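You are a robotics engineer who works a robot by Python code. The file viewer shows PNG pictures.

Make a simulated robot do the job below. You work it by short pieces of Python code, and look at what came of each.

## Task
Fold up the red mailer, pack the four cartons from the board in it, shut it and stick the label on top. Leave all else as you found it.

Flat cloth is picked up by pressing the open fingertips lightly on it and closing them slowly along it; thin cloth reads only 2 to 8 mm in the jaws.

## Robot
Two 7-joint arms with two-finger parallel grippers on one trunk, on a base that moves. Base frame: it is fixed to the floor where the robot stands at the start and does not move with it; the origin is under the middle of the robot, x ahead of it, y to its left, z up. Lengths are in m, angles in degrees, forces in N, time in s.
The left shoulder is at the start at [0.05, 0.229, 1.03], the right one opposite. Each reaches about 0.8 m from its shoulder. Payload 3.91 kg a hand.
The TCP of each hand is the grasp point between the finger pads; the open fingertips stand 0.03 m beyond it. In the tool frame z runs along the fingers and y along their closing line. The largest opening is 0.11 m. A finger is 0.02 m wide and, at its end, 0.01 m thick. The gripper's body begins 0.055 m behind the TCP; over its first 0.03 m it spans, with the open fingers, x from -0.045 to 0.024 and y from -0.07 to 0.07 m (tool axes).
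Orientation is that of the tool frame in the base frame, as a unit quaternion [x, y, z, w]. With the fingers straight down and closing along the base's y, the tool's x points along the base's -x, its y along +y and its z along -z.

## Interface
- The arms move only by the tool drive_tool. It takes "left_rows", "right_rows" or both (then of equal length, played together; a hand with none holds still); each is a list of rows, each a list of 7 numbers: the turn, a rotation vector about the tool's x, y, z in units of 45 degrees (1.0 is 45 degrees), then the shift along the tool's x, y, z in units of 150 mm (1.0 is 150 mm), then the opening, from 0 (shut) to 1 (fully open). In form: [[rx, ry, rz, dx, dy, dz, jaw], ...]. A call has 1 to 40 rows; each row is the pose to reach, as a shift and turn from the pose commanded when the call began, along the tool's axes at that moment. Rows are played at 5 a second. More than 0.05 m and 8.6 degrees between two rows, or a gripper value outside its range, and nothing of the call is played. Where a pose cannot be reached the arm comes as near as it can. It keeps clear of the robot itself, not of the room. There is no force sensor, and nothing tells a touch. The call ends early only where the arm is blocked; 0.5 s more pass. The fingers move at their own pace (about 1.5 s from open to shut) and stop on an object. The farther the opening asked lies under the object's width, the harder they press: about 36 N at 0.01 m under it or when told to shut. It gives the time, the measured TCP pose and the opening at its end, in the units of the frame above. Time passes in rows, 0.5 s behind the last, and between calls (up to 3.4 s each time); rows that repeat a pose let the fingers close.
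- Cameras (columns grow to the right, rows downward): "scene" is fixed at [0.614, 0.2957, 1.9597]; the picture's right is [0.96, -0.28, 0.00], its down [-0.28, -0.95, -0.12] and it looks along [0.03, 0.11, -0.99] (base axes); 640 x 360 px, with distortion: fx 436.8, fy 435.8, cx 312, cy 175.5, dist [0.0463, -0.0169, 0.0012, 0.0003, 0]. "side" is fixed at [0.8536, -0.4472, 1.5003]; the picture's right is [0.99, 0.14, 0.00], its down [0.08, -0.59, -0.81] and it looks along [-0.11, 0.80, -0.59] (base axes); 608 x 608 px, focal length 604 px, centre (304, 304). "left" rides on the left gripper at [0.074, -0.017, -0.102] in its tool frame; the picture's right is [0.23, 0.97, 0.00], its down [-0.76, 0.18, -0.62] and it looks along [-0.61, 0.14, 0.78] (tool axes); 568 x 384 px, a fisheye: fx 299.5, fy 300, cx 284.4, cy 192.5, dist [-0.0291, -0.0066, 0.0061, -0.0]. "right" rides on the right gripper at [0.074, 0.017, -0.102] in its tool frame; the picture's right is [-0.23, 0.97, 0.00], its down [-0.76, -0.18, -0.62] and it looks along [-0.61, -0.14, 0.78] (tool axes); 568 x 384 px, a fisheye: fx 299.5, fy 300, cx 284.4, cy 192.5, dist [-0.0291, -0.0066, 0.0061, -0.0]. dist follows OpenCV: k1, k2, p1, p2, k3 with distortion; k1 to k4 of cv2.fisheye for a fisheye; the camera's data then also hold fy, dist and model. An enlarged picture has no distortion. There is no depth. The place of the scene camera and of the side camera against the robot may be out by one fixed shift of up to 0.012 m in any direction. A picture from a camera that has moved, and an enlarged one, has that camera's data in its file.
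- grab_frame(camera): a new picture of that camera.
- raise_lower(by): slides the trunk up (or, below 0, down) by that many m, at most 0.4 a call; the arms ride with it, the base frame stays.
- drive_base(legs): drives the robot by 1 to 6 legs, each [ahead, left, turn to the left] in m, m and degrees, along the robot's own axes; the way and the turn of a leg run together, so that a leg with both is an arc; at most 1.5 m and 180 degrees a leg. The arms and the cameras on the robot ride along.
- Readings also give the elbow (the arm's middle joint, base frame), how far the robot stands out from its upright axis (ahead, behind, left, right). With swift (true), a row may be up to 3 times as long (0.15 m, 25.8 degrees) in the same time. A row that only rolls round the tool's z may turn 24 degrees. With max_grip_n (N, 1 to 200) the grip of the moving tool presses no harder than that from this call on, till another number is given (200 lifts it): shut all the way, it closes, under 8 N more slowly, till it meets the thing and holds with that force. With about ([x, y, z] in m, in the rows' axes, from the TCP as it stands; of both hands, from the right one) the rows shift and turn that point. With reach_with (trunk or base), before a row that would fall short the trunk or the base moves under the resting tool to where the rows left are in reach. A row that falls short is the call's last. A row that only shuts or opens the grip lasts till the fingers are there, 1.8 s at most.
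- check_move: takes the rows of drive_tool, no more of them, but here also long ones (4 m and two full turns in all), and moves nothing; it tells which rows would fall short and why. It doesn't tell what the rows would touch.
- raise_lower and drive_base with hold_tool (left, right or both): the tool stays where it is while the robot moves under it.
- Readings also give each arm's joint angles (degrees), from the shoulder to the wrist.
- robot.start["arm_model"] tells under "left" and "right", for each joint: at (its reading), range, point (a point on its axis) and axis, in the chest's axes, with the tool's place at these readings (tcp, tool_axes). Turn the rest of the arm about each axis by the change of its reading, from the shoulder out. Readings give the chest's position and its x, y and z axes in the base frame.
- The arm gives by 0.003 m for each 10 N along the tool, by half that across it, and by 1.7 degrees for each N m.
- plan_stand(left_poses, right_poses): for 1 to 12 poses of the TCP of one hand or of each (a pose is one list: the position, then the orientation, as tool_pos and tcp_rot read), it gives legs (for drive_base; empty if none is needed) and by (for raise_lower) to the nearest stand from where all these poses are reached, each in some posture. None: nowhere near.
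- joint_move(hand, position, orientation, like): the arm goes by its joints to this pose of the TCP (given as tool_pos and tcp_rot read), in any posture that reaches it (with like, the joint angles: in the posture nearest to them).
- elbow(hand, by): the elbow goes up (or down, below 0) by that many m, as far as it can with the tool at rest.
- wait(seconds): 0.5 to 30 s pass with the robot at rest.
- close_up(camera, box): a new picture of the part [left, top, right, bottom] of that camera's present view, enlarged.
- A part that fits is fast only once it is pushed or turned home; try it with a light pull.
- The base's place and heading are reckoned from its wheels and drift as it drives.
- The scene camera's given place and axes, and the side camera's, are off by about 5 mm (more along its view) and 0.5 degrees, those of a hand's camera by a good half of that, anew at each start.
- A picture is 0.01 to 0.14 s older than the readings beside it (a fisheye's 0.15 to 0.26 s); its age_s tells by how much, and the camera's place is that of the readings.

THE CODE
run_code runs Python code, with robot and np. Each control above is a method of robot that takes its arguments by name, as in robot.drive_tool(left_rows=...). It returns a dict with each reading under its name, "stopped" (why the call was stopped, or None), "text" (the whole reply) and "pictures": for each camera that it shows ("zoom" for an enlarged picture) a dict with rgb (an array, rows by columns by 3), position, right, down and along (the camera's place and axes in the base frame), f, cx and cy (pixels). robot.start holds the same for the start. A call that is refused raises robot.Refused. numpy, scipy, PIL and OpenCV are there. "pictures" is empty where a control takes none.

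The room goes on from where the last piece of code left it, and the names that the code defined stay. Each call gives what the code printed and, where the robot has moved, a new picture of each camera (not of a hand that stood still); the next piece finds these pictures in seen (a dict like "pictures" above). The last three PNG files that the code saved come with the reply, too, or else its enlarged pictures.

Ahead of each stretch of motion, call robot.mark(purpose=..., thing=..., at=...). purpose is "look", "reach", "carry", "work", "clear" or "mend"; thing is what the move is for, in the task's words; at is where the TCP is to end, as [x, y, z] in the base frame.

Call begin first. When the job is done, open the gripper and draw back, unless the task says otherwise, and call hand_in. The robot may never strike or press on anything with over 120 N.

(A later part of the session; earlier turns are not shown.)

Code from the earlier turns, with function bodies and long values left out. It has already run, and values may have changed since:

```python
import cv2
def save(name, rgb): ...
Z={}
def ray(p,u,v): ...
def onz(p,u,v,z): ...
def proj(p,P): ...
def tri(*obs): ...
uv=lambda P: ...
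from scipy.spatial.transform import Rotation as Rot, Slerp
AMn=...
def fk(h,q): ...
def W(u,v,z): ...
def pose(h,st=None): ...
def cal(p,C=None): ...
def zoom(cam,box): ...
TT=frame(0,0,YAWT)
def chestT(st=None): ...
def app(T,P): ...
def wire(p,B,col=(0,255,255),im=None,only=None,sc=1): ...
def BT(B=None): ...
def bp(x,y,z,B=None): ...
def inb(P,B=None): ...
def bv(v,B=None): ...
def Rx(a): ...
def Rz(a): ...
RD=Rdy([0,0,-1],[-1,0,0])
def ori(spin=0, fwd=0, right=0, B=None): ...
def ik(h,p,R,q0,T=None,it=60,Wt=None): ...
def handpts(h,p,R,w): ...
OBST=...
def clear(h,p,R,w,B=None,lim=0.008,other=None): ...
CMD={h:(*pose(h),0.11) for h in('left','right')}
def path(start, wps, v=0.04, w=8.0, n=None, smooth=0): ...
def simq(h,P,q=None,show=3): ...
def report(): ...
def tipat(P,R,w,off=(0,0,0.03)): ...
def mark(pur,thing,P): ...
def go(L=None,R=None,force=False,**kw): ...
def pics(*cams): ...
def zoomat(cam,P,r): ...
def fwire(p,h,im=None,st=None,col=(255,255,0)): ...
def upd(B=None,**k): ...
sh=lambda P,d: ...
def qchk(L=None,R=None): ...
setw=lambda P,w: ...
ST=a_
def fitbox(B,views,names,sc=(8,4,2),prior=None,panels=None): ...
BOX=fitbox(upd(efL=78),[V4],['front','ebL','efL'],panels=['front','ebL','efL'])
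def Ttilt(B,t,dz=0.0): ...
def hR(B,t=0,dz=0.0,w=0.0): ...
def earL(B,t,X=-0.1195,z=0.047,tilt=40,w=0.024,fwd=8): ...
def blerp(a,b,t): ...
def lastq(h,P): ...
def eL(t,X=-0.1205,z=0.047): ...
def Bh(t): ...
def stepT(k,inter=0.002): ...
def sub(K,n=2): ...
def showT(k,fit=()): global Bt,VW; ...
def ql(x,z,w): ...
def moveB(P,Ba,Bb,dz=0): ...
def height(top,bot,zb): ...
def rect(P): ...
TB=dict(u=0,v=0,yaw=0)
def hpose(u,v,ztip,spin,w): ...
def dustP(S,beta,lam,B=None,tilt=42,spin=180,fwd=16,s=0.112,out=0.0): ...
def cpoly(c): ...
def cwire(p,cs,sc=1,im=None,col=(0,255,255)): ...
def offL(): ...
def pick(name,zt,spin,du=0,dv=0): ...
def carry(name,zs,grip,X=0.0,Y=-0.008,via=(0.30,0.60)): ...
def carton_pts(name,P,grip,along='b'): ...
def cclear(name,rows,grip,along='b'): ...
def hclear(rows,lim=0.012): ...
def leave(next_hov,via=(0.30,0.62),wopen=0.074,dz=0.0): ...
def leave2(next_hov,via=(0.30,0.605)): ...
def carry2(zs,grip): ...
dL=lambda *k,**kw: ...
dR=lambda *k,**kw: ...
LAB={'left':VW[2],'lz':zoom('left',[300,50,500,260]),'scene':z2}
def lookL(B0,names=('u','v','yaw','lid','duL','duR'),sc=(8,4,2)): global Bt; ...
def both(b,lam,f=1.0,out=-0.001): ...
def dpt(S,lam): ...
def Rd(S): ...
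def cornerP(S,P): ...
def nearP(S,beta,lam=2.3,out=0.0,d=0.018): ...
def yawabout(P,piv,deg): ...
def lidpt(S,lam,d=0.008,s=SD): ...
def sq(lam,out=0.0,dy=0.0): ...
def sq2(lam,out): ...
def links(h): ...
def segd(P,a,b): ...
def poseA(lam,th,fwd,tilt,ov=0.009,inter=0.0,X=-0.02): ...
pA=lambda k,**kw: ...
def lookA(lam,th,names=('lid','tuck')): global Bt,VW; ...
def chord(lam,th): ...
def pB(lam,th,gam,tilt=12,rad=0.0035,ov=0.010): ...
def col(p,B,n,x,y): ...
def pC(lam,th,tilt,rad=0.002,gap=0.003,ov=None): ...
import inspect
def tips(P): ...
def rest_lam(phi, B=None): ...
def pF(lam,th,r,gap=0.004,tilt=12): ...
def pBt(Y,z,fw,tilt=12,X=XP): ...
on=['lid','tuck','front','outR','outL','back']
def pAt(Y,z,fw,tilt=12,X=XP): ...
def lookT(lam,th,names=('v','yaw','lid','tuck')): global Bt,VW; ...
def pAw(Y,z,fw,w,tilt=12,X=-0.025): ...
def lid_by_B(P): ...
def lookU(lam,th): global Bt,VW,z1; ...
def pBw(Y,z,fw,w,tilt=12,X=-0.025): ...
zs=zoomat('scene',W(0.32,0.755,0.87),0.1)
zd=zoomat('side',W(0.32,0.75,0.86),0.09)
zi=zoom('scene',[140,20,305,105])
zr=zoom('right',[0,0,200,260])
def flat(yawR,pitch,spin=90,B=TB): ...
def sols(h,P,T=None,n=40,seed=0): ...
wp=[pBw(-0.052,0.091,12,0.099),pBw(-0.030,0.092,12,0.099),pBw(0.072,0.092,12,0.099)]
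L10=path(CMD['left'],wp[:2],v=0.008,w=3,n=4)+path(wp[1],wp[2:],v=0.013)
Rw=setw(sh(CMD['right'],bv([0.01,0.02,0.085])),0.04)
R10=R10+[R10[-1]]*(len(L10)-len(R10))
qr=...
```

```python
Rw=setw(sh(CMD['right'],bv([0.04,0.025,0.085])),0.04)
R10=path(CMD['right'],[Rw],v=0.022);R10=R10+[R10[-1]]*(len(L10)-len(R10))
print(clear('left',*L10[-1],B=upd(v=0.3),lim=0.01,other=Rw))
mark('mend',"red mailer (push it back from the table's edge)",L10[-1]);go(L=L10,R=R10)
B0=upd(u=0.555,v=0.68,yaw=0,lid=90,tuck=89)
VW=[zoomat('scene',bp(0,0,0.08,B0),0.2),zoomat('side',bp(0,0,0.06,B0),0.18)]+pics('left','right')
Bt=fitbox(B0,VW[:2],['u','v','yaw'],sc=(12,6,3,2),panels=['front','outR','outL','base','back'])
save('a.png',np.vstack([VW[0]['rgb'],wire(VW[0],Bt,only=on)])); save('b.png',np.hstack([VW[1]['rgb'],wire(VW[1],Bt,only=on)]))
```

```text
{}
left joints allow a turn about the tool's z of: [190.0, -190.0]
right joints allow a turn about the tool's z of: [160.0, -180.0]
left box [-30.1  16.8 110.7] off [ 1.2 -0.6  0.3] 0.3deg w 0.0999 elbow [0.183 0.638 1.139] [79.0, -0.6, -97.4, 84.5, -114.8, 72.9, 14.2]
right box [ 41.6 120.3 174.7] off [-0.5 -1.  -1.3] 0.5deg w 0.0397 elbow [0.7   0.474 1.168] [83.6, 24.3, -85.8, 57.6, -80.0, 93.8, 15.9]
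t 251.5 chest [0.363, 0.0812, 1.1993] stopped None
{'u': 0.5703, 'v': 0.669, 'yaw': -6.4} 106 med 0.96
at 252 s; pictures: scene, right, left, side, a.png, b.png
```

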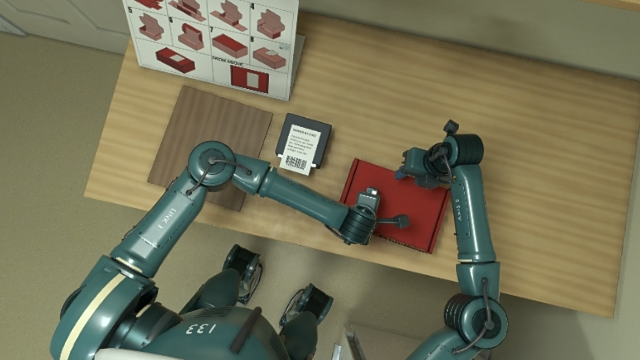

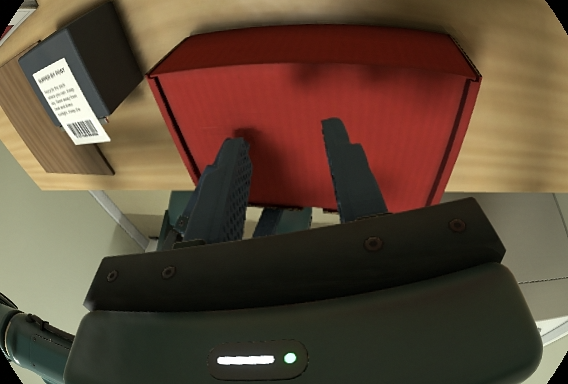

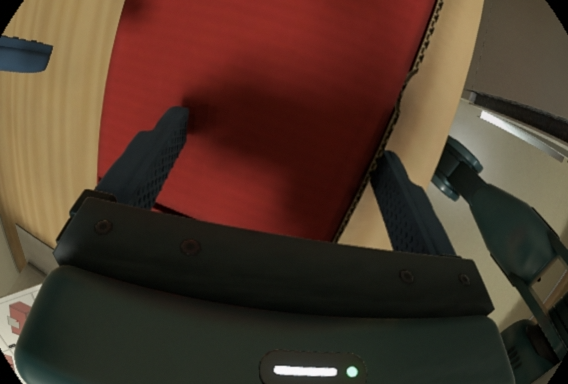

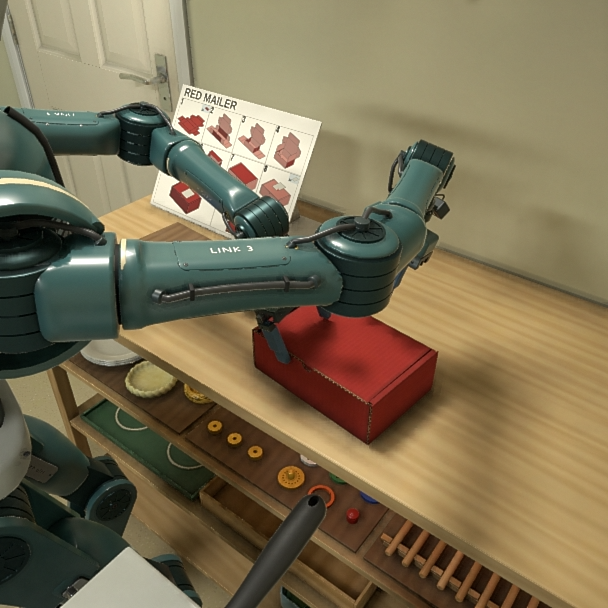

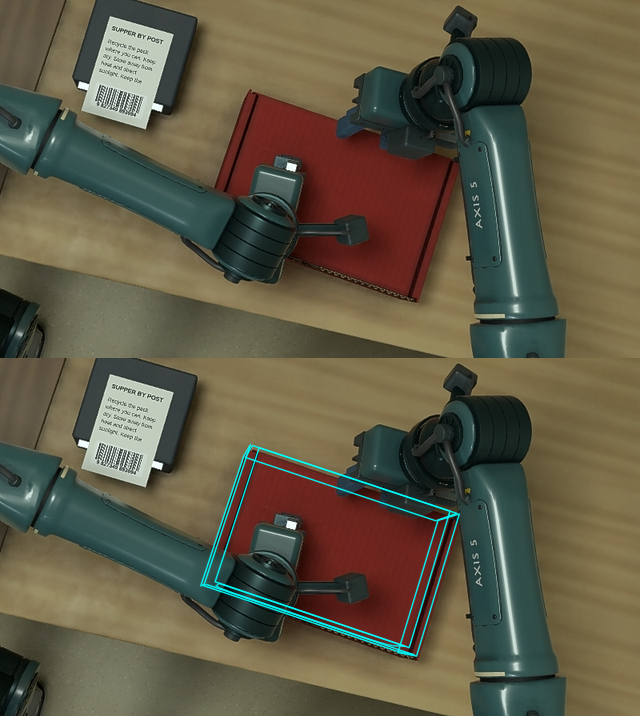

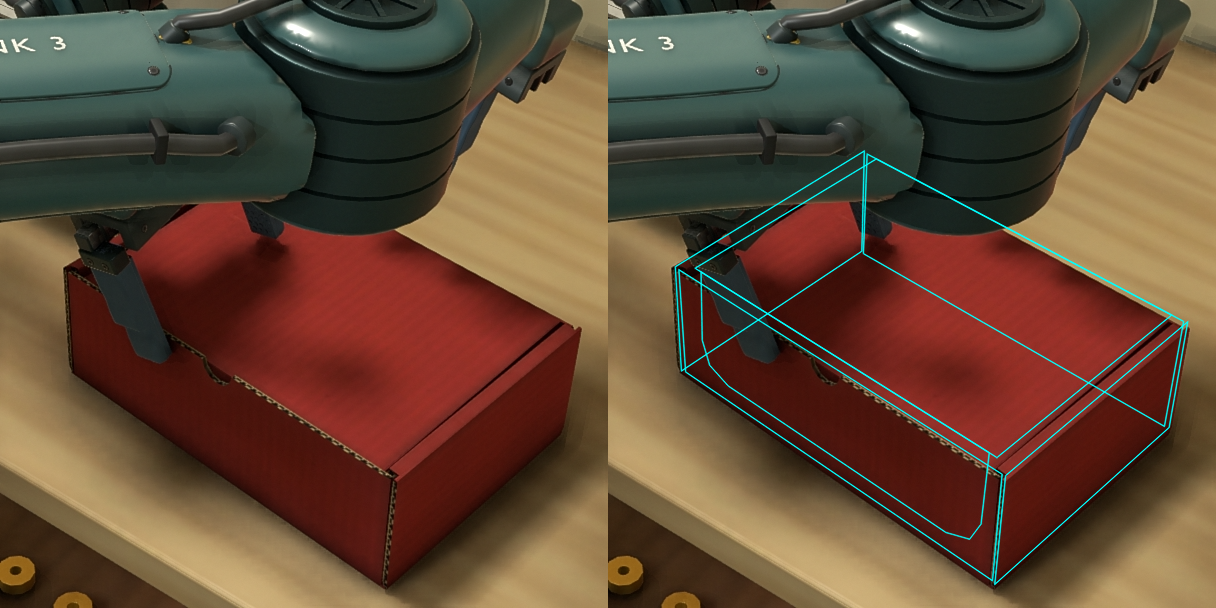

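```python
BOX.update(u=0.5695,v=0.6690,yaw=-6.4,lid=91,tuck=88)
zs=zoomat('scene',W(0.32,0.75,0.876),0.075)
zr=zoom('right',[15,40,135,160])
def labquad(p,thr=150):
    g=p['rgb'].astype(int).min(2);m=(g>thr).astype(np.uint8)
    m=cv2.morphologyEx(m,cv2.MORPH_CLOSE,np.ones((9,9),np.uint8));m=cv2.morphologyEx(m,cv2.MORPH_OPEN,np.ones((5,5),np.uint8))
    c=max(cv2.findContours(m,cv2.RETR_EXTERNAL,cv2.CHAIN_APPROX_NONE)[0],key=cv2.contourArea)
    return c
save('a.png',zs['rgb']);save('b.png',zr['rgb'])
print(zs['rgb'].shape,zr['rgb'].shape)
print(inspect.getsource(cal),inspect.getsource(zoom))
```

```text
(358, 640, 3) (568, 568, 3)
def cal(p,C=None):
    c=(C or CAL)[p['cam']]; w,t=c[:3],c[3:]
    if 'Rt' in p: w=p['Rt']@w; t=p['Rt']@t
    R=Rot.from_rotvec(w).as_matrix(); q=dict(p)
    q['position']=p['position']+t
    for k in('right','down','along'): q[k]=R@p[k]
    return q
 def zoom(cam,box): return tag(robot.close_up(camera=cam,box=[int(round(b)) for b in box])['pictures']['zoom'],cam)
at 252 s; pictures: a.png, b.png
```

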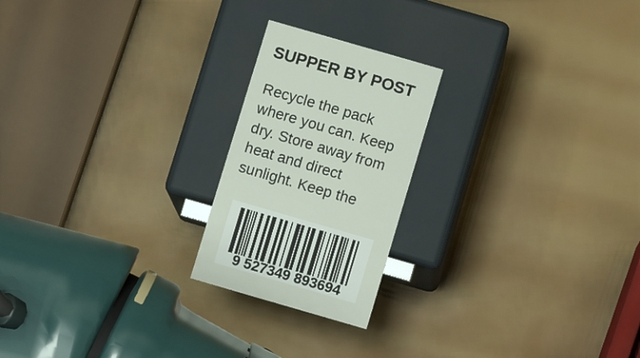

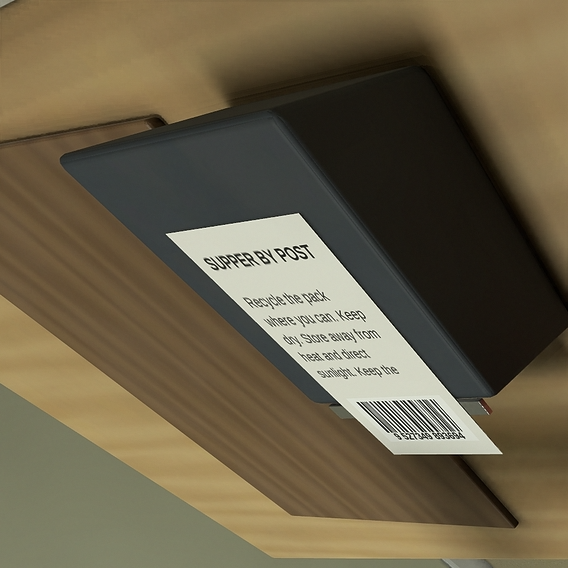

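```python
qs,qr_=cal(zs),cal(zr)
obs={'BL':((269,20),(166,234)),'BR':((443,69),(299,213)),'FR':((366,328),(502,454)),'FL':((191,278),(394,454)),'barR':((411,280),(487,415)),'barL':((181,216),(339,418))}
LC={}
for k,(a,b) in obs.items():
    X,e=tri((qs,*a),(qr_,*b));LC[k]=X;print(k,np.round(uv(X),4),np.round(np.array(e)*1e3,1),'scene@.876',np.round(uv(onz(qs,*a,0.876)),4))
qd=cal(Z['dp_d'])
for k,b in(('FR',(207,323)),('FL',(74,252)),('BR',(419,192)),('barR',(277,310))):
    X,e=tri((qs,*obs[k][0]),(qd,*b));print('side',k,np.round(uv(X),4),np.round(np.array(e)*1e3,1))
```

```text
BL [0.2847 0.8133 0.8747] [1.5 1.5] scene@.876 [0.2851 0.8116 0.876 ]
BR [0.3603 0.8083 0.8742] [1.3 1.3] scene@.876 [0.3606 0.8066 0.876 ]
FR [0.3521 0.6944 0.8735] [0.8 0.8] scene@.876 [0.3525 0.6934 0.876 ]
FL [0.2767 0.6997 0.8736] [1.1 1.1] scene@.876 [0.2774 0.6984 0.876 ]
barR [0.3659 0.7181 0.8744] [1.1 1.1] scene@.876 [0.3664 0.7169 0.876 ]
barL [0.2668 0.7247 0.8741] [1.7 1.7] scene@.876 [0.2676 0.7228 0.876 ]
side FR [0.3525 0.6936 0.8753] [0.1 0.1]
side FL [0.2785 0.7004 0.8721] [2.2 2.2]
side BR [0.3606 0.8064 0.8768] [0. 0.]
side barR [0.3661 0.7169 0.8738] [0.4 0.4]
at 252 s; pictures: none, as the robot has not moved
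```

```python
LF=W(0.3147,0.6968,0.875);LYAW=-4.0
def lframe(P,yaw,pitch=0):   # label frame: origin at the middle of its front edge, y along it, pitched nose down
    T=np.eye(4);T[:3,:3]=TT[:3,:3]@Rz(yaw)@Rx(-pitch);T[:3,3]=P;return T
DEL=24
RG=Rz(-DEL)@Rx(90)@Rz(-90)@RD
def lpose(T,w,ins=0.0155,x=0.0,z=0.0): return tipat(app(T,[x,ins,z]),T[:3,:3]@RG,w)
Pk=lpose(lframe(LF,LYAW,6),0.036)
Pre=sh(Pk,-Pk[1][:,2]*0.06+np.array([0,0,0.03]))
Put=lpose(lframe(bp(0.015,-0.057,0.106),BOX['yaw'],11),0.0)
for nm,P in(('pre',Pre),('pick',Pk),('put',Put)):
    q,e,ea,Jp=ik('left',P[0],P[1],[50,35,-103,112,-41,-77,15]);print(nm,np.round(q),round(e*1e3,1),np.round([uv(Jp[i]) for i in(3,5,6)],3).tolist(),clear('left',*P,lim=0.03))
Lup=setw(sh(CMD['left'],bv([-0.03,-0.035,0.065])),0.075)
q0=ik('left',Lup[0],Lup[1],ST['left_joint angles'])[0];q1=ik('left',Pre[0],Pre[1],[55,35,-105,118,-38,-80,15])[0];print(np.round(q0),np.round(q1))
Tc=chestT();JR=links('right')
for t in np.linspace(0,1,11):
    pp,RR,Pj,Ax=fk('left',q0+(q1-q0)*t);p=app(Tc,pp);R=Tc[:3,:3]@RR;Pj=app(Tc,Pj);HP=np.vstack(list(handpts('left',p,R,0.06).values()))
    print(round(t,1),np.round(uv(p),3),'elbow',np.round(uv(Pj[3]),2),clear('left',p,R,0.06,lim=0.05,other=CMD['right']),'to right arm',round(min(segd(HP,JR[1],JR[3]),segd(HP,JR[3],JR[5]))*1e3))
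```

```text
pre [  45.   46. -110.  126.  -56.  -83.   18.] 0.0 [[-0.082, 0.563, 1.031], [0.184, 0.466, 0.93], [0.21, 0.515, 0.925]] {}
pick [  46.   40. -106.  112.  -52.  -75.   24.] 0.1 [[-0.053, 0.576, 1.023], [0.213, 0.519, 0.894], [0.238, 0.567, 0.889]] {'f+:disp': 16.1, 'f+:label': 12.9, 'f-:disp': 12.0, 'f-:label': 16.6, 'body:table': 22.8, 'body:board': 23.8}
put [ 45.  -7. -99.  85. -35. -82.   8.] 0.0 [[0.19, 0.545, 0.982], [0.469, 0.44, 0.941], [0.497, 0.486, 0.932]] {'f+:front': 27.8, 'f+:lid': 18.9, 'f+:tuck': 27.3, 'f-:front': 13.3, 'f-:lid': 8.5, 'f-:tuck': 12.8}
[  85.    5.  -93.  100. -111.   81.   22.] [  48.   45. -113.  126.  -54.  -85.   20.]
0.0 [0.481 0.6   0.975] elbow [0.16 0.65 1.17] {} to right arm 121
0.1 [0.491 0.559 0.95 ] elbow [0.13 0.66 1.15] {'f-:front': 34.5, 'f-:lid': 33.7, 'f-:tuck': 35.1} to right arm 143
0.2 [0.499 0.522 0.942] elbow [0.11 0.66 1.13] {'f-:front': 44.7} to right arm 163
0.3 [0.504 0.496 0.949] elbow [0.09 0.65 1.11] {} to right arm 187
0.4 [0.504 0.486 0.964] elbow [0.06 0.65 1.1 ] {} to right arm 218
0.5 [0.498 0.495 0.979] elbow [0.04 0.64 1.08] {} to right arm 214
0.6 [0.482 0.52  0.987] elbow [0.02 0.63 1.07] {} to right arm 224
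0.7 [0.454 0.555 0.983] elbow [-0.01  0.62  1.06] {} to right arm 238
0.8 [0.409 0.591 0.967] elbow [-0.03  0.6   1.05] {'f-:front': 45.1, 'f-:lid': 46.8, 'f-:tuck': 49.0, 'f-:efL': 46.9, 'f-:outL': 43.1, 'f-:spL': 43.3, 'f-:inL': 46.0, 'f-:duL': 49.3} to right arm 275
0.9 [0.349 0.62  0.941] elbow [-0.05  0.59  1.04] {} to right arm 331
1.0 [0.274 0.633 0.912] elbow [-0.08  0.57  1.04] {'f-:label': 33.0} to right arm 408
at 252 s; pictures: none, as the robot has not moved
```

```python
La=sh(CMD['left'],bv([-0.004,-0.008,0.025]));Lup=setw(sh(CMD['left'],bv([-0.035,-0.035,0.07])),0.04)
L11=path(CMD['left'],[La,Lup],v=0.025,smooth=1)
print([ (round(P[2],3),clear('left',*P,lim=0.005)) for P in L11],qchk(L11))
Pre=sh(Pk,-Pk[1][:,2]*0.06+np.array([0,0,0.03]));Pre=setw(Pre,0.04)
mark('reach','label',Pre);go(L=L11,quiet=True)
r=robot.joint_move(hand='left',position=[float(a) for a in Pre[0]],orientation=[float(a) for a in Rot.from_matrix(Pre[1]).as_quat()],like=[50.,45.,-113.,126.,-52.,-85.,20.])
ST=r;CMD['left']=Pre;print(r['text'][:300]);report()
pl=pics('left')[0]
def labwire(p,T,im=None):
    q=cal(p);im=(p['rgb'] if im is None else im).copy();C=app(T,np.array([[-.038,0,0],[.038,0,0],[.038,.114,0],[-.038,.114,0]]))
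    for a,b in zip(C,np.roll(C,-1,0)):
        u=proj(q,a+(b-a)*np.linspace(0,1,8)[:,None]);cv2.polylines(im,[np.round(u*16).astype(np.int32)],False,(0,255,0),1,cv2.LINE_AA,4)
    return im
save('a.png',np.hstack([pl['rgb'],fwire(pl,'left',labwire(pl,lframe(LF,LYAW)))]))
```

```text
[(np.float64(0.097), {}), (np.float64(0.083), {}), (np.float64(0.069), {}), (np.float64(0.054), {}), (0.04, {})] (True, '')
left joints allow a turn about the tool's z of: [190.0, -180.0]
clock: 257.4
left_tool_pos: [0.5406, 0.4288, 0.9129]
left_tcp_rot: [0.337, 0.659, 0.585, 0.33]
left_gripper_width: 0.0404
left_joint angles: [50.8, 44.4, -115.8, 126.8, -53.4, -86.0, 20.8]
left_elbow: [0.2117, 0.5436, 1.0418]
right_tool_pos: [0.8649, 0.3688, 0.9747]
right_tcp_rot: [0.843, 0.518, -0.
left box [-290.4  -68.2  112.9] off [-0.3  0.4  0.9] 0.2deg w 0.0404 elbow [-0.071  0.579  1.042] [50.8, 44.4, -115.8, 126.8, -53.4, -86.0, 20.8]
right box [ 10.5  66.8 174.7] off [-0.5 -0.8 -1.3] 0.5deg w 0.0397 elbow [0.701 0.475 1.17 ] [84.8, 24.4, -87.6, 57.7, -78.3, 93.2, 15.9]
t 257.4 chest [0.362, 0.08, 1.1956] stopped None
at 257 s; pictures: scene, left, side, a.png
```

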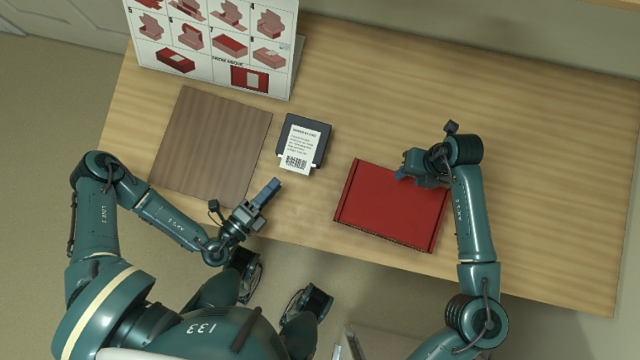

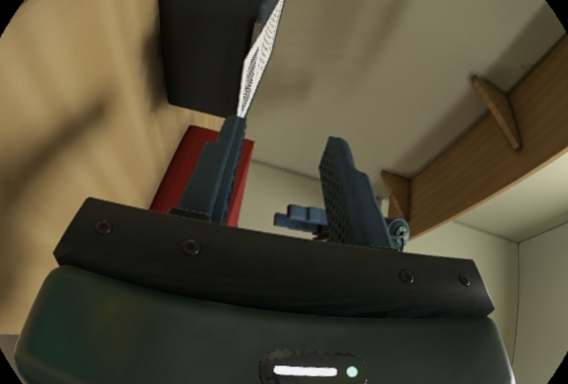

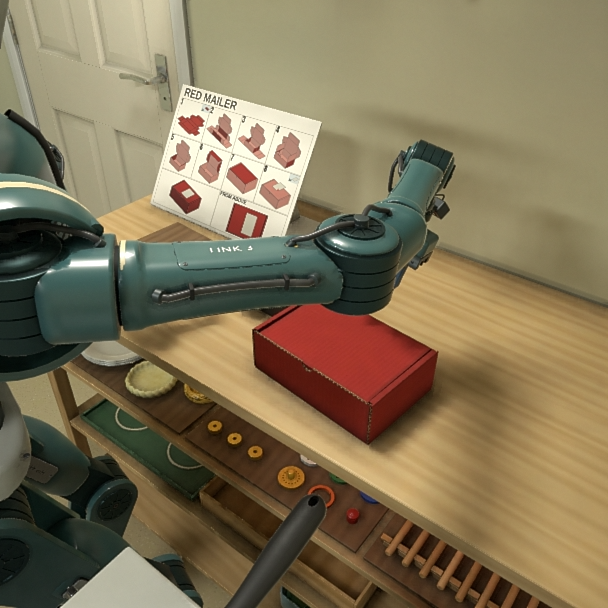

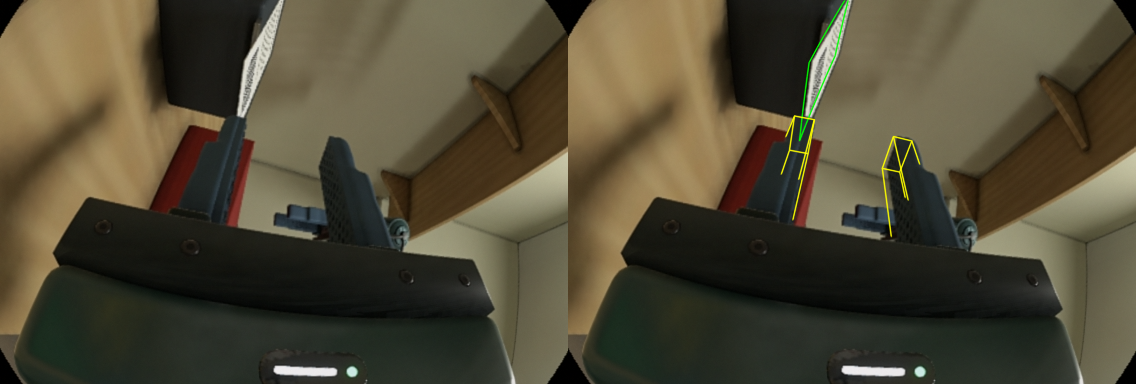

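```python
Pk=lpose(lframe(LF,LYAW,6),0.034,ins=0.0165,z=0.001)
Pm=setw(sh(Pk,-Pk[1][:,2]*0.032),0.04)
L12=path(CMD['left'],[Pm,Pk],v=0.015,smooth=1)
print(len(L12),qchk(L12),[clear('left',*P,lim=0.008) for P in L12])
mark('reach','label',Pk);go(L=L12)
pl=pics('left')[0];zs=zoomat('scene',LF+[0,0,0],0.06);zr=zoom('right',[40,90,140,190])
save('a.png',np.hstack([pl['rgb'],fwire(pl,'left',labwire(pl,lframe(LF,LYAW)))]));save('b.png',zs['rgb']);save('c.png',zr['rgb'])
```

```text
5 (True, '') [{}, {}, {}, {}, {}]
left joints allow a turn about the tool's z of: [220.0, -160.0]
left box [-268.   -10.1   77.9] off [0.  1.9 0.8] 0.3deg w 0.034 elbow [-0.041  0.589  1.037] [52.1, 38.8, -112.5, 112.5, -49.5, -78.6, 27.1]
right box [ 10.6  66.7 174.5] off [-0.5 -0.9 -1.5] 0.5deg w 0.0397 elbow [0.7   0.475 1.174] [84.7, 24.4, -87.7, 57.6, -78.4, 93.2, 15.9]
t 258.9 chest [0.3618, 0.0801, 1.1982] stopped None
at 259 s; pictures: scene, left, side, a.png, b.png, c.png
```

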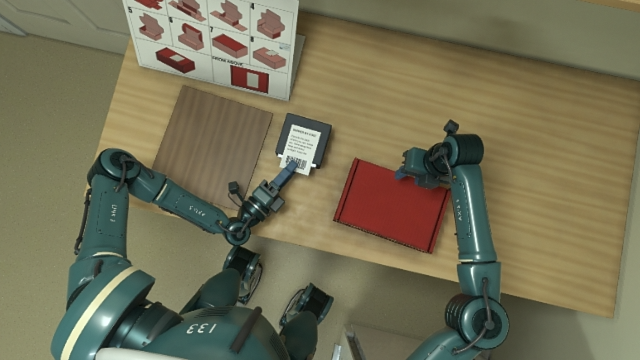

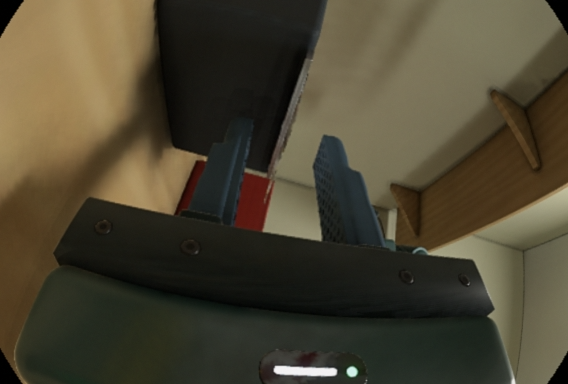

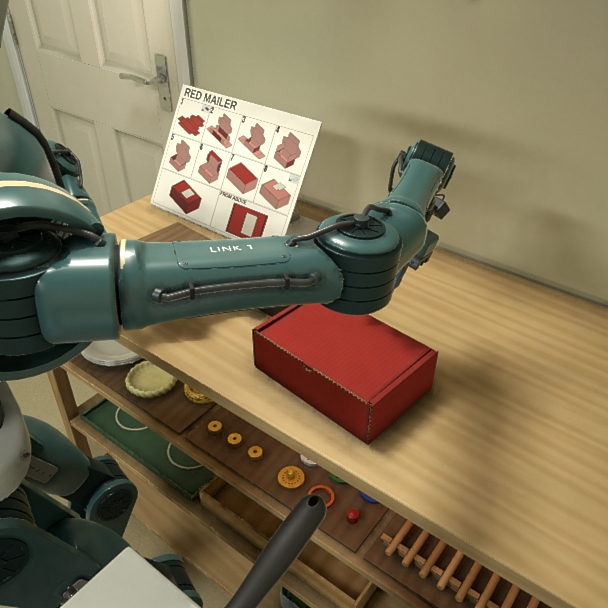

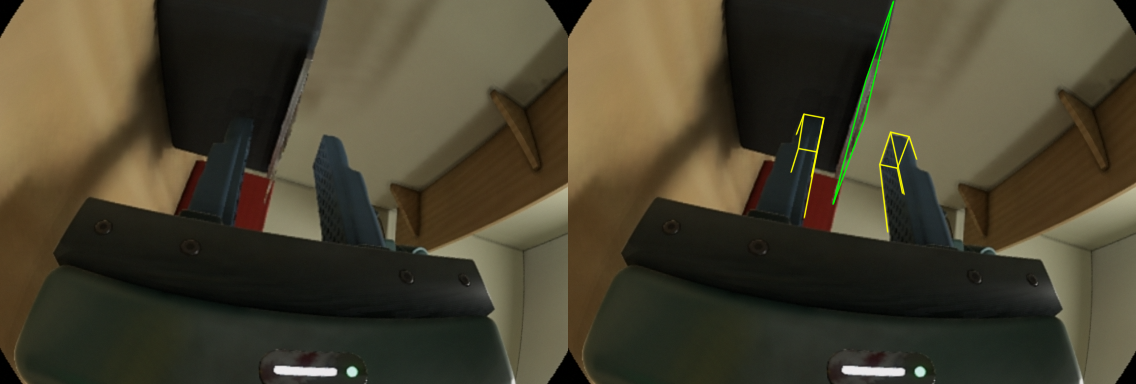

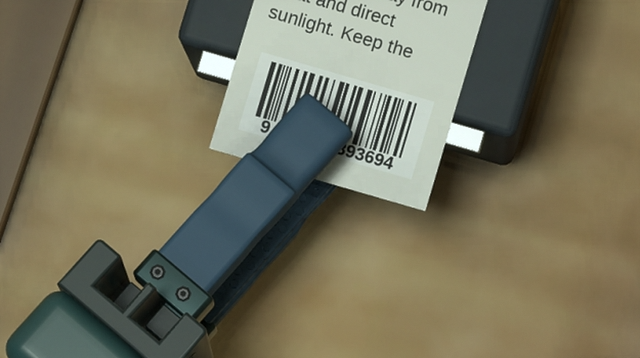

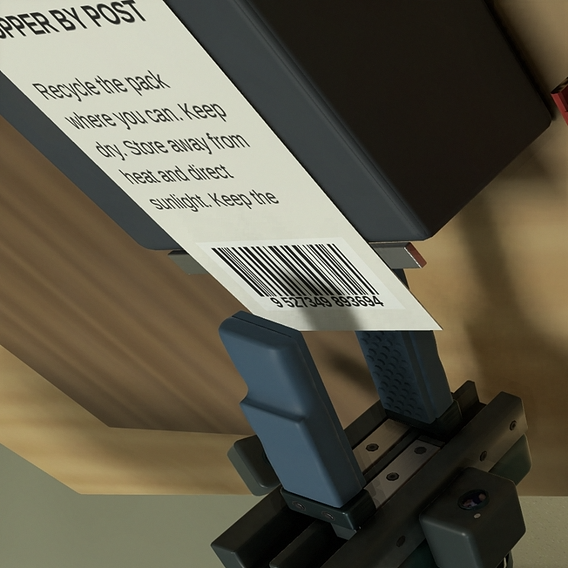

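```python
Pg=setw(CMD['left'],0.0)
mark('reach','label',Pg);go(L=[Pg],max_grip_n=25)
pl=pics('left')[0];zs=zoomat('scene',W(0.32,0.745,0.876),0.085);zr=zoom('right',[10,35,160,185])
save('a.png',np.hstack([pl['rgb'],fwire(pl,'left',labwire(pl,lframe(LF,LYAW)))]));save('b.png',labwire(zs,lframe(LF,LYAW)));save('c.png',labwire(zr,lframe(LF,LYAW)))
```

```text
left joints allow a turn about the tool's z of: [220.0, -160.0]
left box [-267.8   -9.7   80.3] off [0.3 2.3 3.2] 0.6deg w 0.0004 elbow [-0.044  0.591  1.037] [52.2, 38.8, -112.4, 112.6, -49.7, -78.7, 26.9]
right box [ 10.6  66.5 174.8] off [-0.5 -1.1 -1.2] 0.5deg w 0.0397 elbow [0.7   0.475 1.174] [84.7, 24.4, -87.7, 57.6, -78.4, 93.1, 15.9]
t 260.2 chest [0.3617, 0.0798, 1.1983] stopped None
at 260 s; pictures: scene, left, side, a.png, b.png, c.png
```

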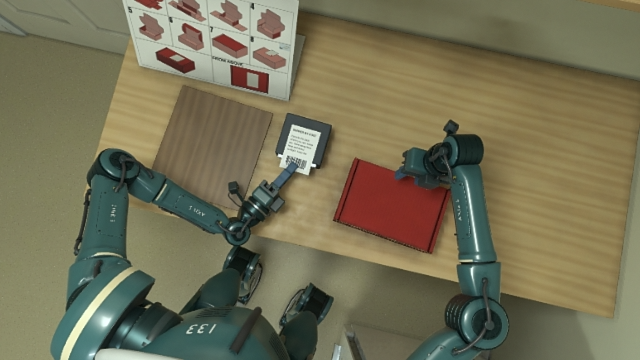

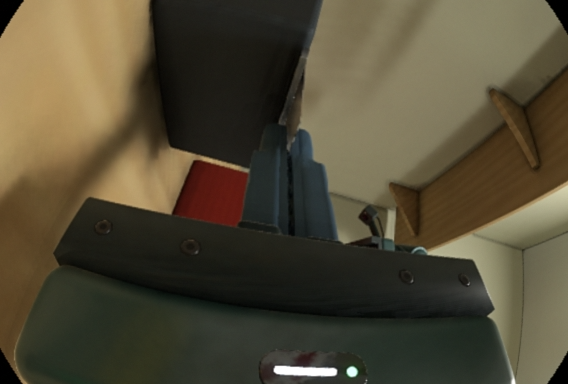

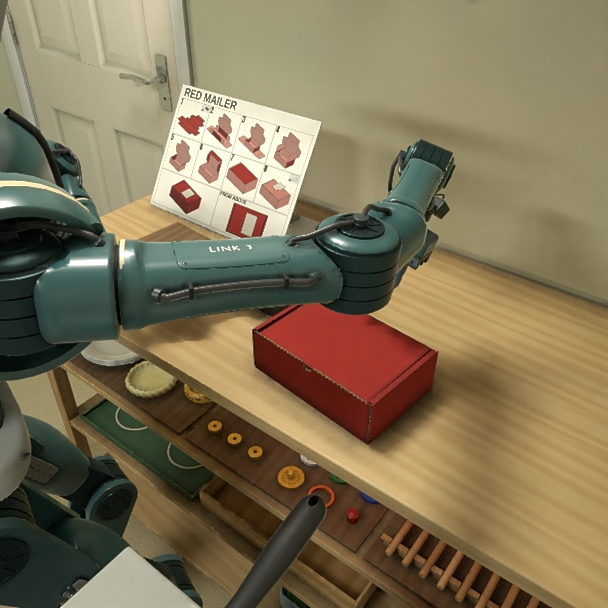

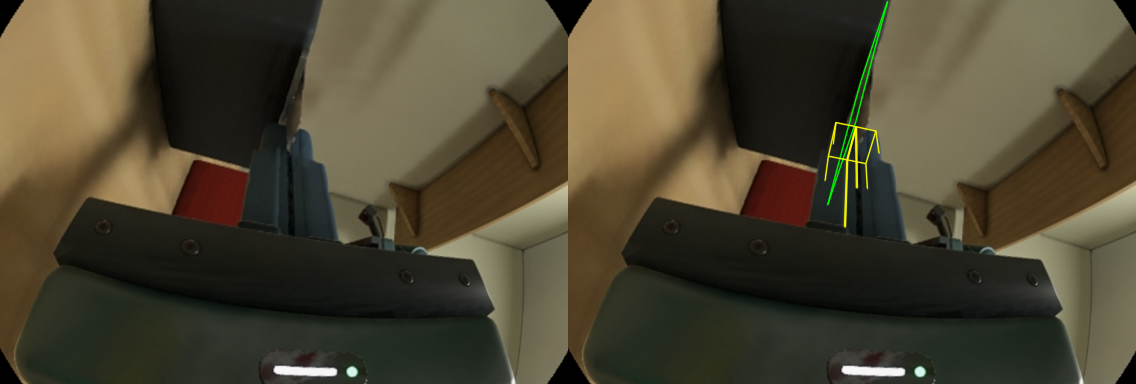

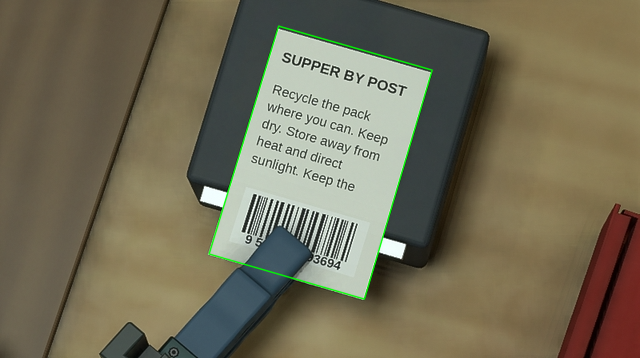

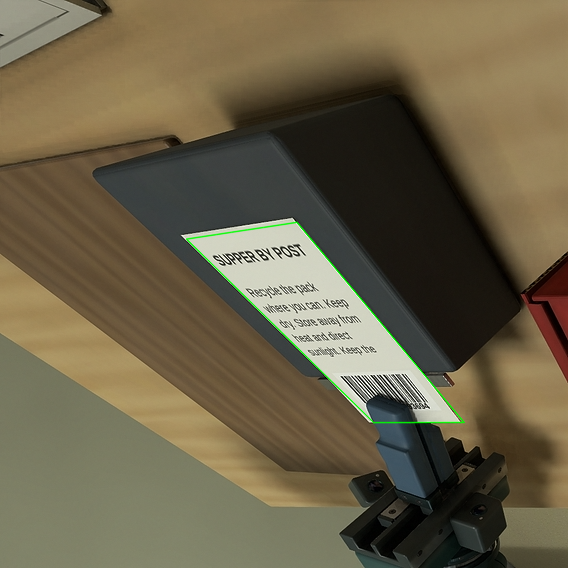

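```python
Tl=lframe(LF,LYAW);yl=Tl[:3,1]
L13=path(CMD['left'],[sh(CMD['left'],-yl*0.006+[0,0,0.014]),sh(CMD['left'],-yl*0.016+[0,0,0.042])],v=0.009,smooth=1)
print(len(L13),qchk(L13))
mark('carry','label',L13[-1]);go(L=L13)
def labT(P=None):
    p,R=P[:2] if P else pose('left');T=np.eye(4);T[:3,:3]=R@RG.T;T[:3,3]=p+R@np.array([0,0,0.03])-T[:3,:3]@np.array([0,INS,0]);return T
INS=0.0175
pl=pics('left')[0];zs=zoomat('scene',W(0.32,0.735,0.9),0.085);zr=zoom('right',[10,60,160,210])
save('a.png',np.hstack([pl['rgb'],fwire(pl,'left',labwire(pl,labT()))]));save('b.png',labwire(zs,labT()));save('c.png',labwire(zr,labT()))
```

```text
5 (True, '')
left joints allow a turn about the tool's z of: [220.0, -220.0]
left box [-267.5  -25.9  120.8] off [-0.1  2.1  1.7] 0.2deg w 0.0006 elbow [-0.053  0.595  1.049] [54.8, 41.1, -111.8, 122.1, -46.4, -81.8, 20.9]
right box [ 10.5  66.8 174.7] off [-0.5 -0.8 -1.3] 0.5deg w 0.0397 elbow [0.701 0.474 1.172] [84.7, 24.4, -87.7, 57.6, -78.3, 93.2, 15.9]
t 261.8 chest [0.3619, 0.0801, 1.1977] stopped None
at 262 s; pictures: scene, left, side, a.png, b.png, c.png
```

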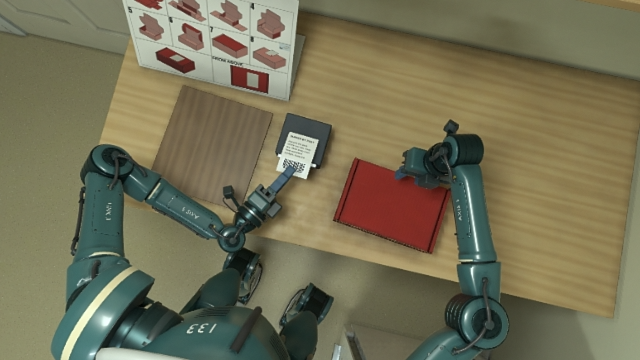

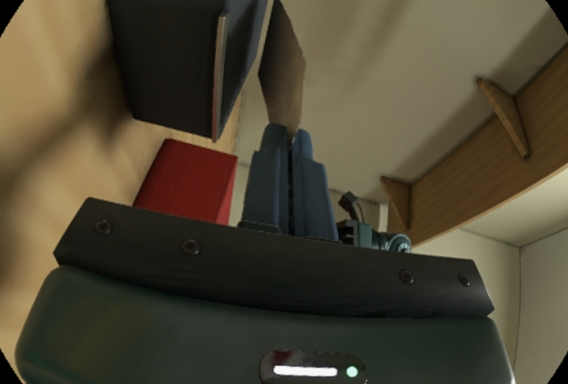

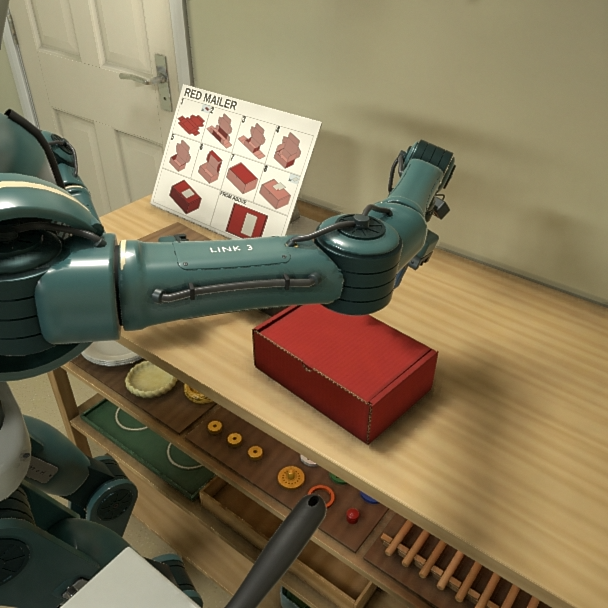

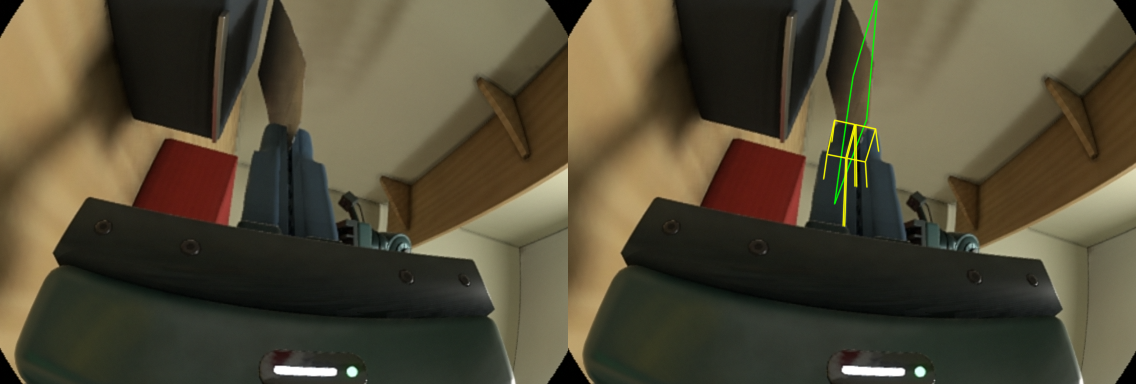

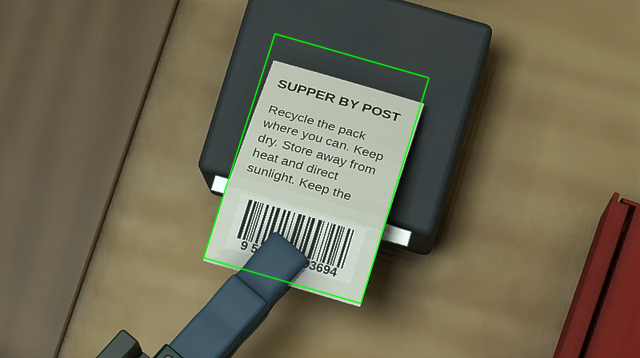

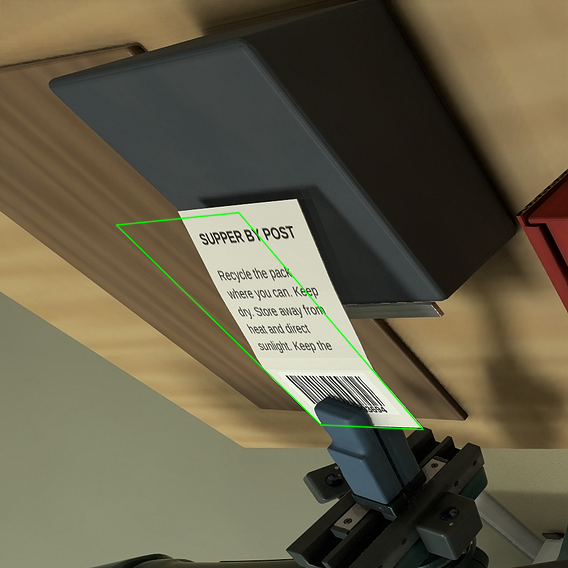

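```python
qs,qr_=cal(zs),cal(zr)
obs={'BL':((273,61),(178,211)),'BR':((424,104),(298,199)),'FR':((360,305),(424,429)),'FL':((204,261),(322,424))}
T=labT();Ti=np.linalg.inv(T)
for k,(a,b) in obs.items():
    X,e=tri((qs,*a),(qr_,*b));print(k,np.round(uv(X),4),np.round(np.array(e)*1e3,1),'label frame',np.round(app(Ti,X)*1e3,1))
zl=zoom('left',[230,0,340,150]);save('a.png',np.clip(zl['rgb']*1.7,0,255).astype(np.uint8))
B0=upd();VW=[zoomat('scene',bp(0,0,0.08,B0),0.16),zoomat('side',bp(0,0,0.06,B0),0.17)]+pics('right')
Bt=fitbox(B0,VW,['u','v','yaw'],sc=(4,2),panels=['front','outR','outL','base','back'])
save('b.png',np.vstack([VW[0]['rgb'],wire(VW[0],Bt,only=on)]));save('c.png',np.hstack([VW[1]['rgb'],zoomat('side',bp(0.09,-0.07,0.07),0.05)['rgb']]))
```

```text
BL [0.2831 0.7913 0.8845] [1.7 1.7] label frame [-38.1 109.9 -24.2]
BR [0.3591 0.7859 0.8841] [1.4 1.4] label frame [ 38.  109.8 -24.7]
FR [0.3515 0.6787 0.9192] [0.1 0.1] label frame [38.  -0.7 -0.8]
FL [0.2762 0.6838 0.919 ] [0.7 0.7] label frame [-37.5  -0.8  -0.8]
{'u': 0.5707, 'v': 0.6695, 'yaw': -6.6} 169 med 1.08
at 262 s; pictures: a.png, b.png, c.png
```

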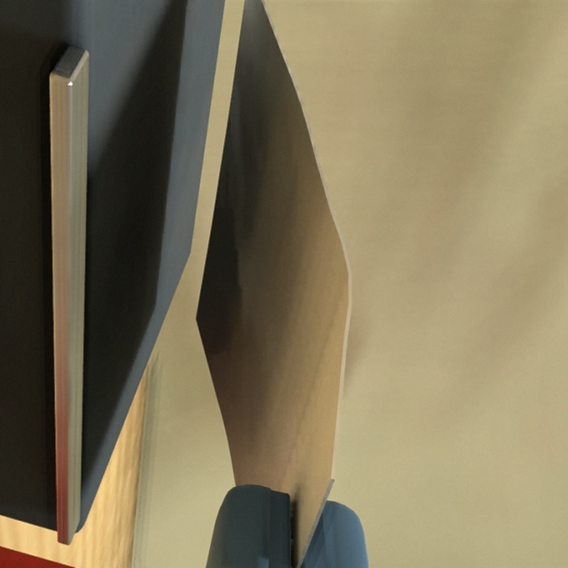

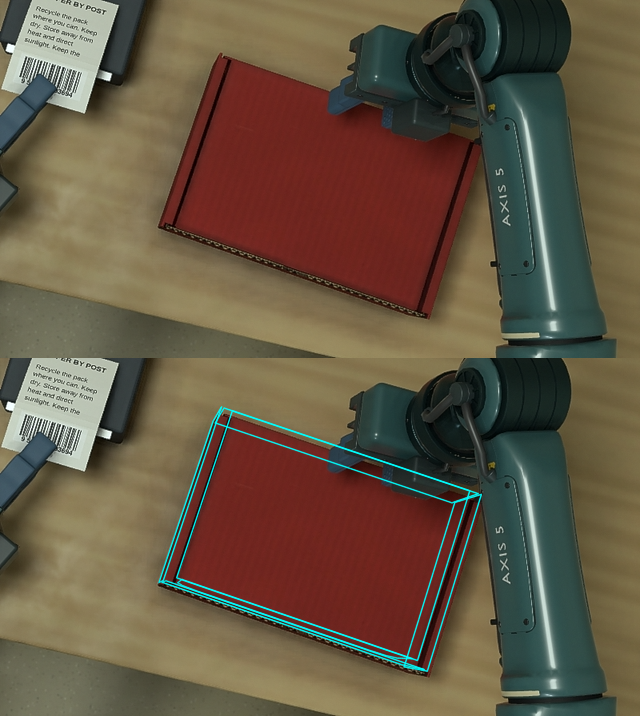

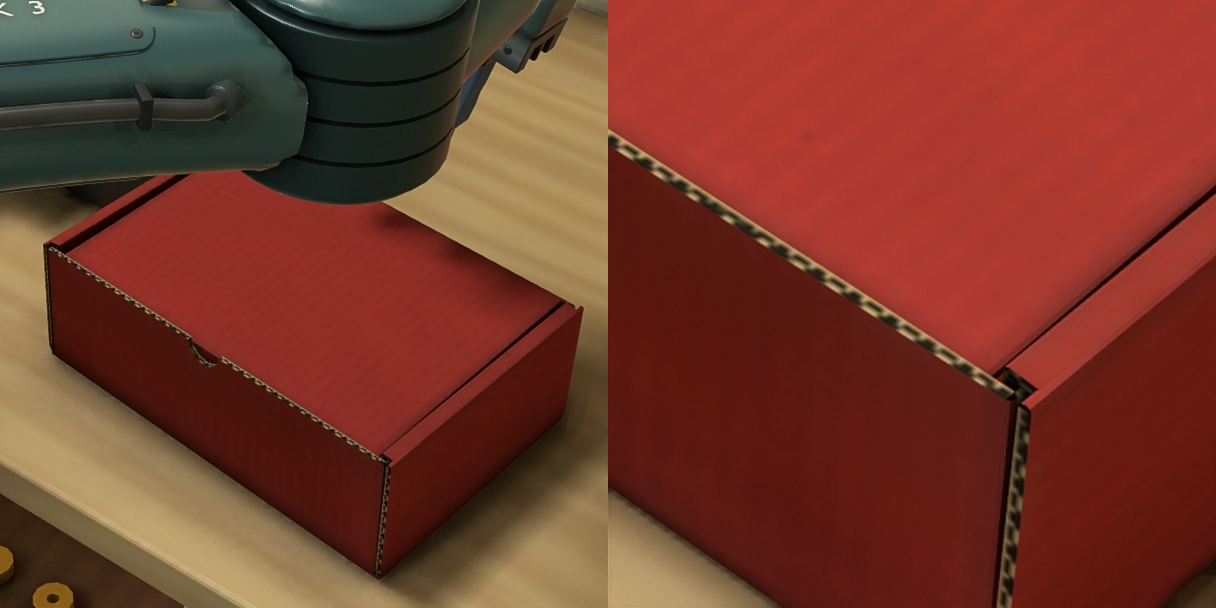

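```python
ql=cal(zl);T=labT();Ti=np.linalg.inv(T)
for px in((331,480),(340,400),(350,270),(343,238),(322,170),(300,100),(262,5)):
    o,d=ray(ql,*px);o=app(Ti,o);d=Ti[:3,:3]@d;print(px,np.round((o+d*(-0.038-o[0])/d[0])*1e3,1))
BOX.update(u=0.5703,v=0.6693,yaw=-6.6,lid=91.5,tuck=88)
XL=0.018
def putP(Y0,z0,pitch,w=0.0): return lpose(lframe(bp(XL,Y0,z0),BOX['yaw'],pitch),w,ins=INS)
Pa=lpose(lframe(W(0.40,0.655,0.945),-5,6),0.0,ins=INS)
wp=[Pa,putP(-0.047,0.142,8),putP(-0.047,0.124,9)]
L14=path(CMD['left'],wp,v=0.022,smooth=2)
L15=path(L14[-1],[putP(-0.052,0.110,9),putP(-0.055,0.0995,9)],v=0.006)
print(len(L14),len(L15),qchk(L14+L15));q=simq('left',L14+L15,show=4)
for P in (L14+L15):
    T=labT(P);print(np.round(inb(app(T,np.array([[-.038,.110,-.0245],[.038,.110,-.0245]])))*1e3).tolist(),clear('left',*P,lim=0.012,other=CMD['right']))
print(np.round(BT()[:3,:3].T@CMD['right'][1],2))
```

```text
(331, 480) [-38.   -1.2   1. ]
(340, 400) [-38.   12.1   1.2]
(350, 270) [-38.  37.   1.]
(343, 238) [-38.   43.4  -0.5]
(322, 170) [-38.   57.6  -4.7]
(300, 100) [-38.   73.7  -9.5]
(262, 5) [-38.   97.5 -18.2]
14 5 (True, '')
left 0 [  55   38 -111  122  -45  -84   18] err 0mm 0 elbow [-0.04  0.6   1.04]
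left 4 [  54   23 -106  117  -38  -88   11] err 0mm 0 elbow [0.04 0.61 1.02]
left 8 [  53    8 -103  105  -34  -88    9] err 0mm 0 elbow [0.12 0.6  1.01]
left 12 [  52   -6 -101   89  -31  -85    9] err 0mm 0 elbow [0.19 0.57 1.01]
left 16 [  50   -8 -103   83  -32  -83   12] err 0mm 0 elbow [0.2  0.56 1.  ]
left 18 [  49   -8 -103   81  -33  -83   13] err 0mm 0 elbow [0.2  0.55 0.99]
[[-279.0, 83.0, 88.0], [-203.0, 86.0, 88.0]] {}
[[-259.0, 80.0, 94.0], [-183.0, 83.0, 94.0]] {}
[[-239.0, 77.0, 100.0], [-163.0, 79.0, 100.0]] {}
[[-218.0, 74.0, 103.0], [-142.0, 77.0, 103.0]] {}
[[-197.0, 72.0, 105.0], [-121.0, 74.0, 105.0]] {}
[[-176.0, 70.0, 106.0], [-100.0, 72.0, 106.0]] {}
[[-155.0, 68.0, 106.0], [-79.0, 70.0, 106.0]] {}
[[-134.0, 67.0, 106.0], [-58.0, 68.0, 106.0]] {}
[[-113.0, 65.0, 106.0], [-37.0, 66.0, 106.0]] {}
[[-92.0, 64.0, 105.0], [-16.0, 65.0, 105.0]] {}
[[-71.0, 62.0, 104.0], [5.0, 63.0, 104.0]] {}
[[-50.0, 61.0, 102.0], [26.0, 61.0, 102.0]] {}
[[-29.0, 59.0, 98.0], [47.0, 59.0, 98.0]] {}
[[-20.0, 58.0, 83.0], [56.0, 58.0, 83.0]] {}
[[-20.0, 56.0, 78.0], [56.0, 56.0, 78.0]] {}
[[-20.0, 54.0, 73.0], [56.0, 54.0, 73.0]] {}
[[-20.0, 53.0, 68.0], [56.0, 53.0, 68.0]] {}
[[-20.0, 51.0, 63.0], [56.0, 51.0, 63.0]] {'f-:front': 11.6, 'f-:lid': 7.7}
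[[-20.0, 50.0, 58.0], [56.0, 50.0, 58.0]] {'f-:front': 6.5, 'f-:lid': 2.8, 'f-:tuck': 7.6}
[[-0.16  0.96 -0.22]
 [ 0.97  0.12 -0.2 ]
 [-0.17 -0.24 -0.96]]
at 262 s; pictures: scene, side
```

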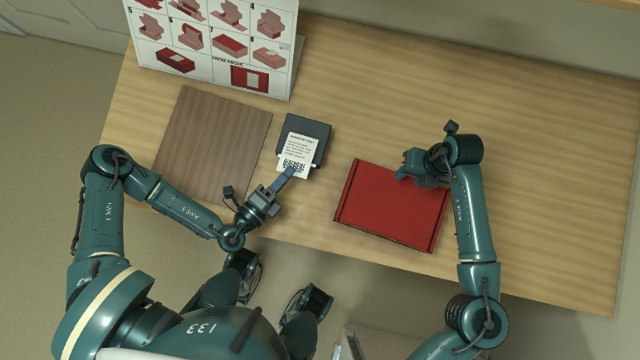

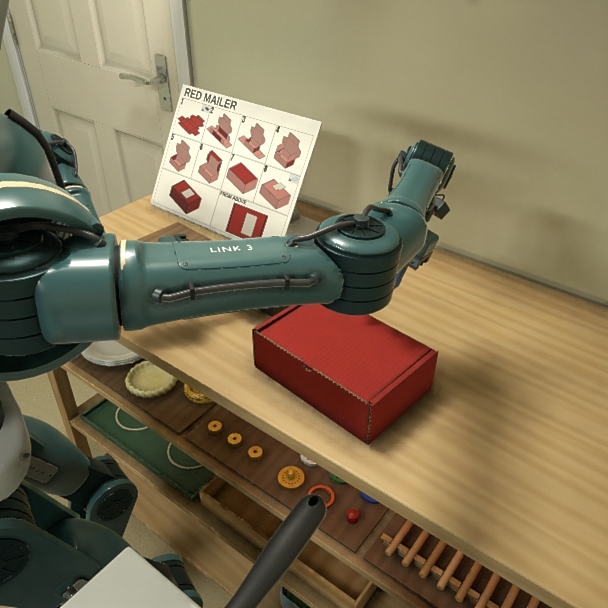

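```python
def dab(Y,z,w=0.030): return tipat(bp(XL,Y,z),ori(180,0,0),w)
wp=[Pa,putP(-0.047,0.144,8),putP(-0.047,0.131,9)]
L14=path(CMD['left'],wp,v=0.022,smooth=2)
R14=path(CMD['right'],[dab(0.040,0.138)],n=len(L14))
print(len(L14),len(R14),qchk(L14,R14),[clear('left',*P,lim=0.012,other=Q) for P,Q in zip(L14,R14)])
mark('carry','label',L14[-1]);go(L=L14,R=R14)
def lookLab():
    global zs,zd,pr
    zs=zoomat('scene',bp(XL,0,0.09),0.11);zd=zoomat('side',bp(XL,-0.01,0.09),0.11);pr=pics('right')[0]
    Tg=lframe(bp(XL,-0.057,0.083),BOX['yaw'])
    save('a.png',np.vstack([zs['rgb'],labwire(zs,Tg)]));save('b.png',np.hstack([zd['rgb'],labwire(zd,Tg)]));save('c.png',np.hstack([labwire(pr,Tg),pics('left')[0]['rgb']]))
lookLab()
```

```text
14 14 (True, '') [{}, {}, {}, {}, {}, {}, {}, {}, {}, {}, {}, {}, {}, {}]
left joints allow a turn about the tool's z of: [210.0, -120.0]
right joints allow a turn about the tool's z of: [130.0, -210.0]
left box [  6.4 -56.  132.2] off [ 0.6  0.8 -0.3] 0.4deg w 0.0006 elbow [0.199 0.563 1.003] [50.5, -7.4, -99.8, 85.5, -31.4, -83.1, 8.7]
right box [ 17.6  40.3 165.7] off [-0.4  0.3 -2.3] 0.2deg w 0.0304 elbow [0.736 0.445 1.184] [86.9, 32.9, -92.9, 81.4, -91.8, 85.2, 39.2]
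t 265.2 chest [0.3619, 0.0801, 1.1987] stopped None
at 265 s; pictures: scene, right, left, side, a.png, b.png, c.png
```

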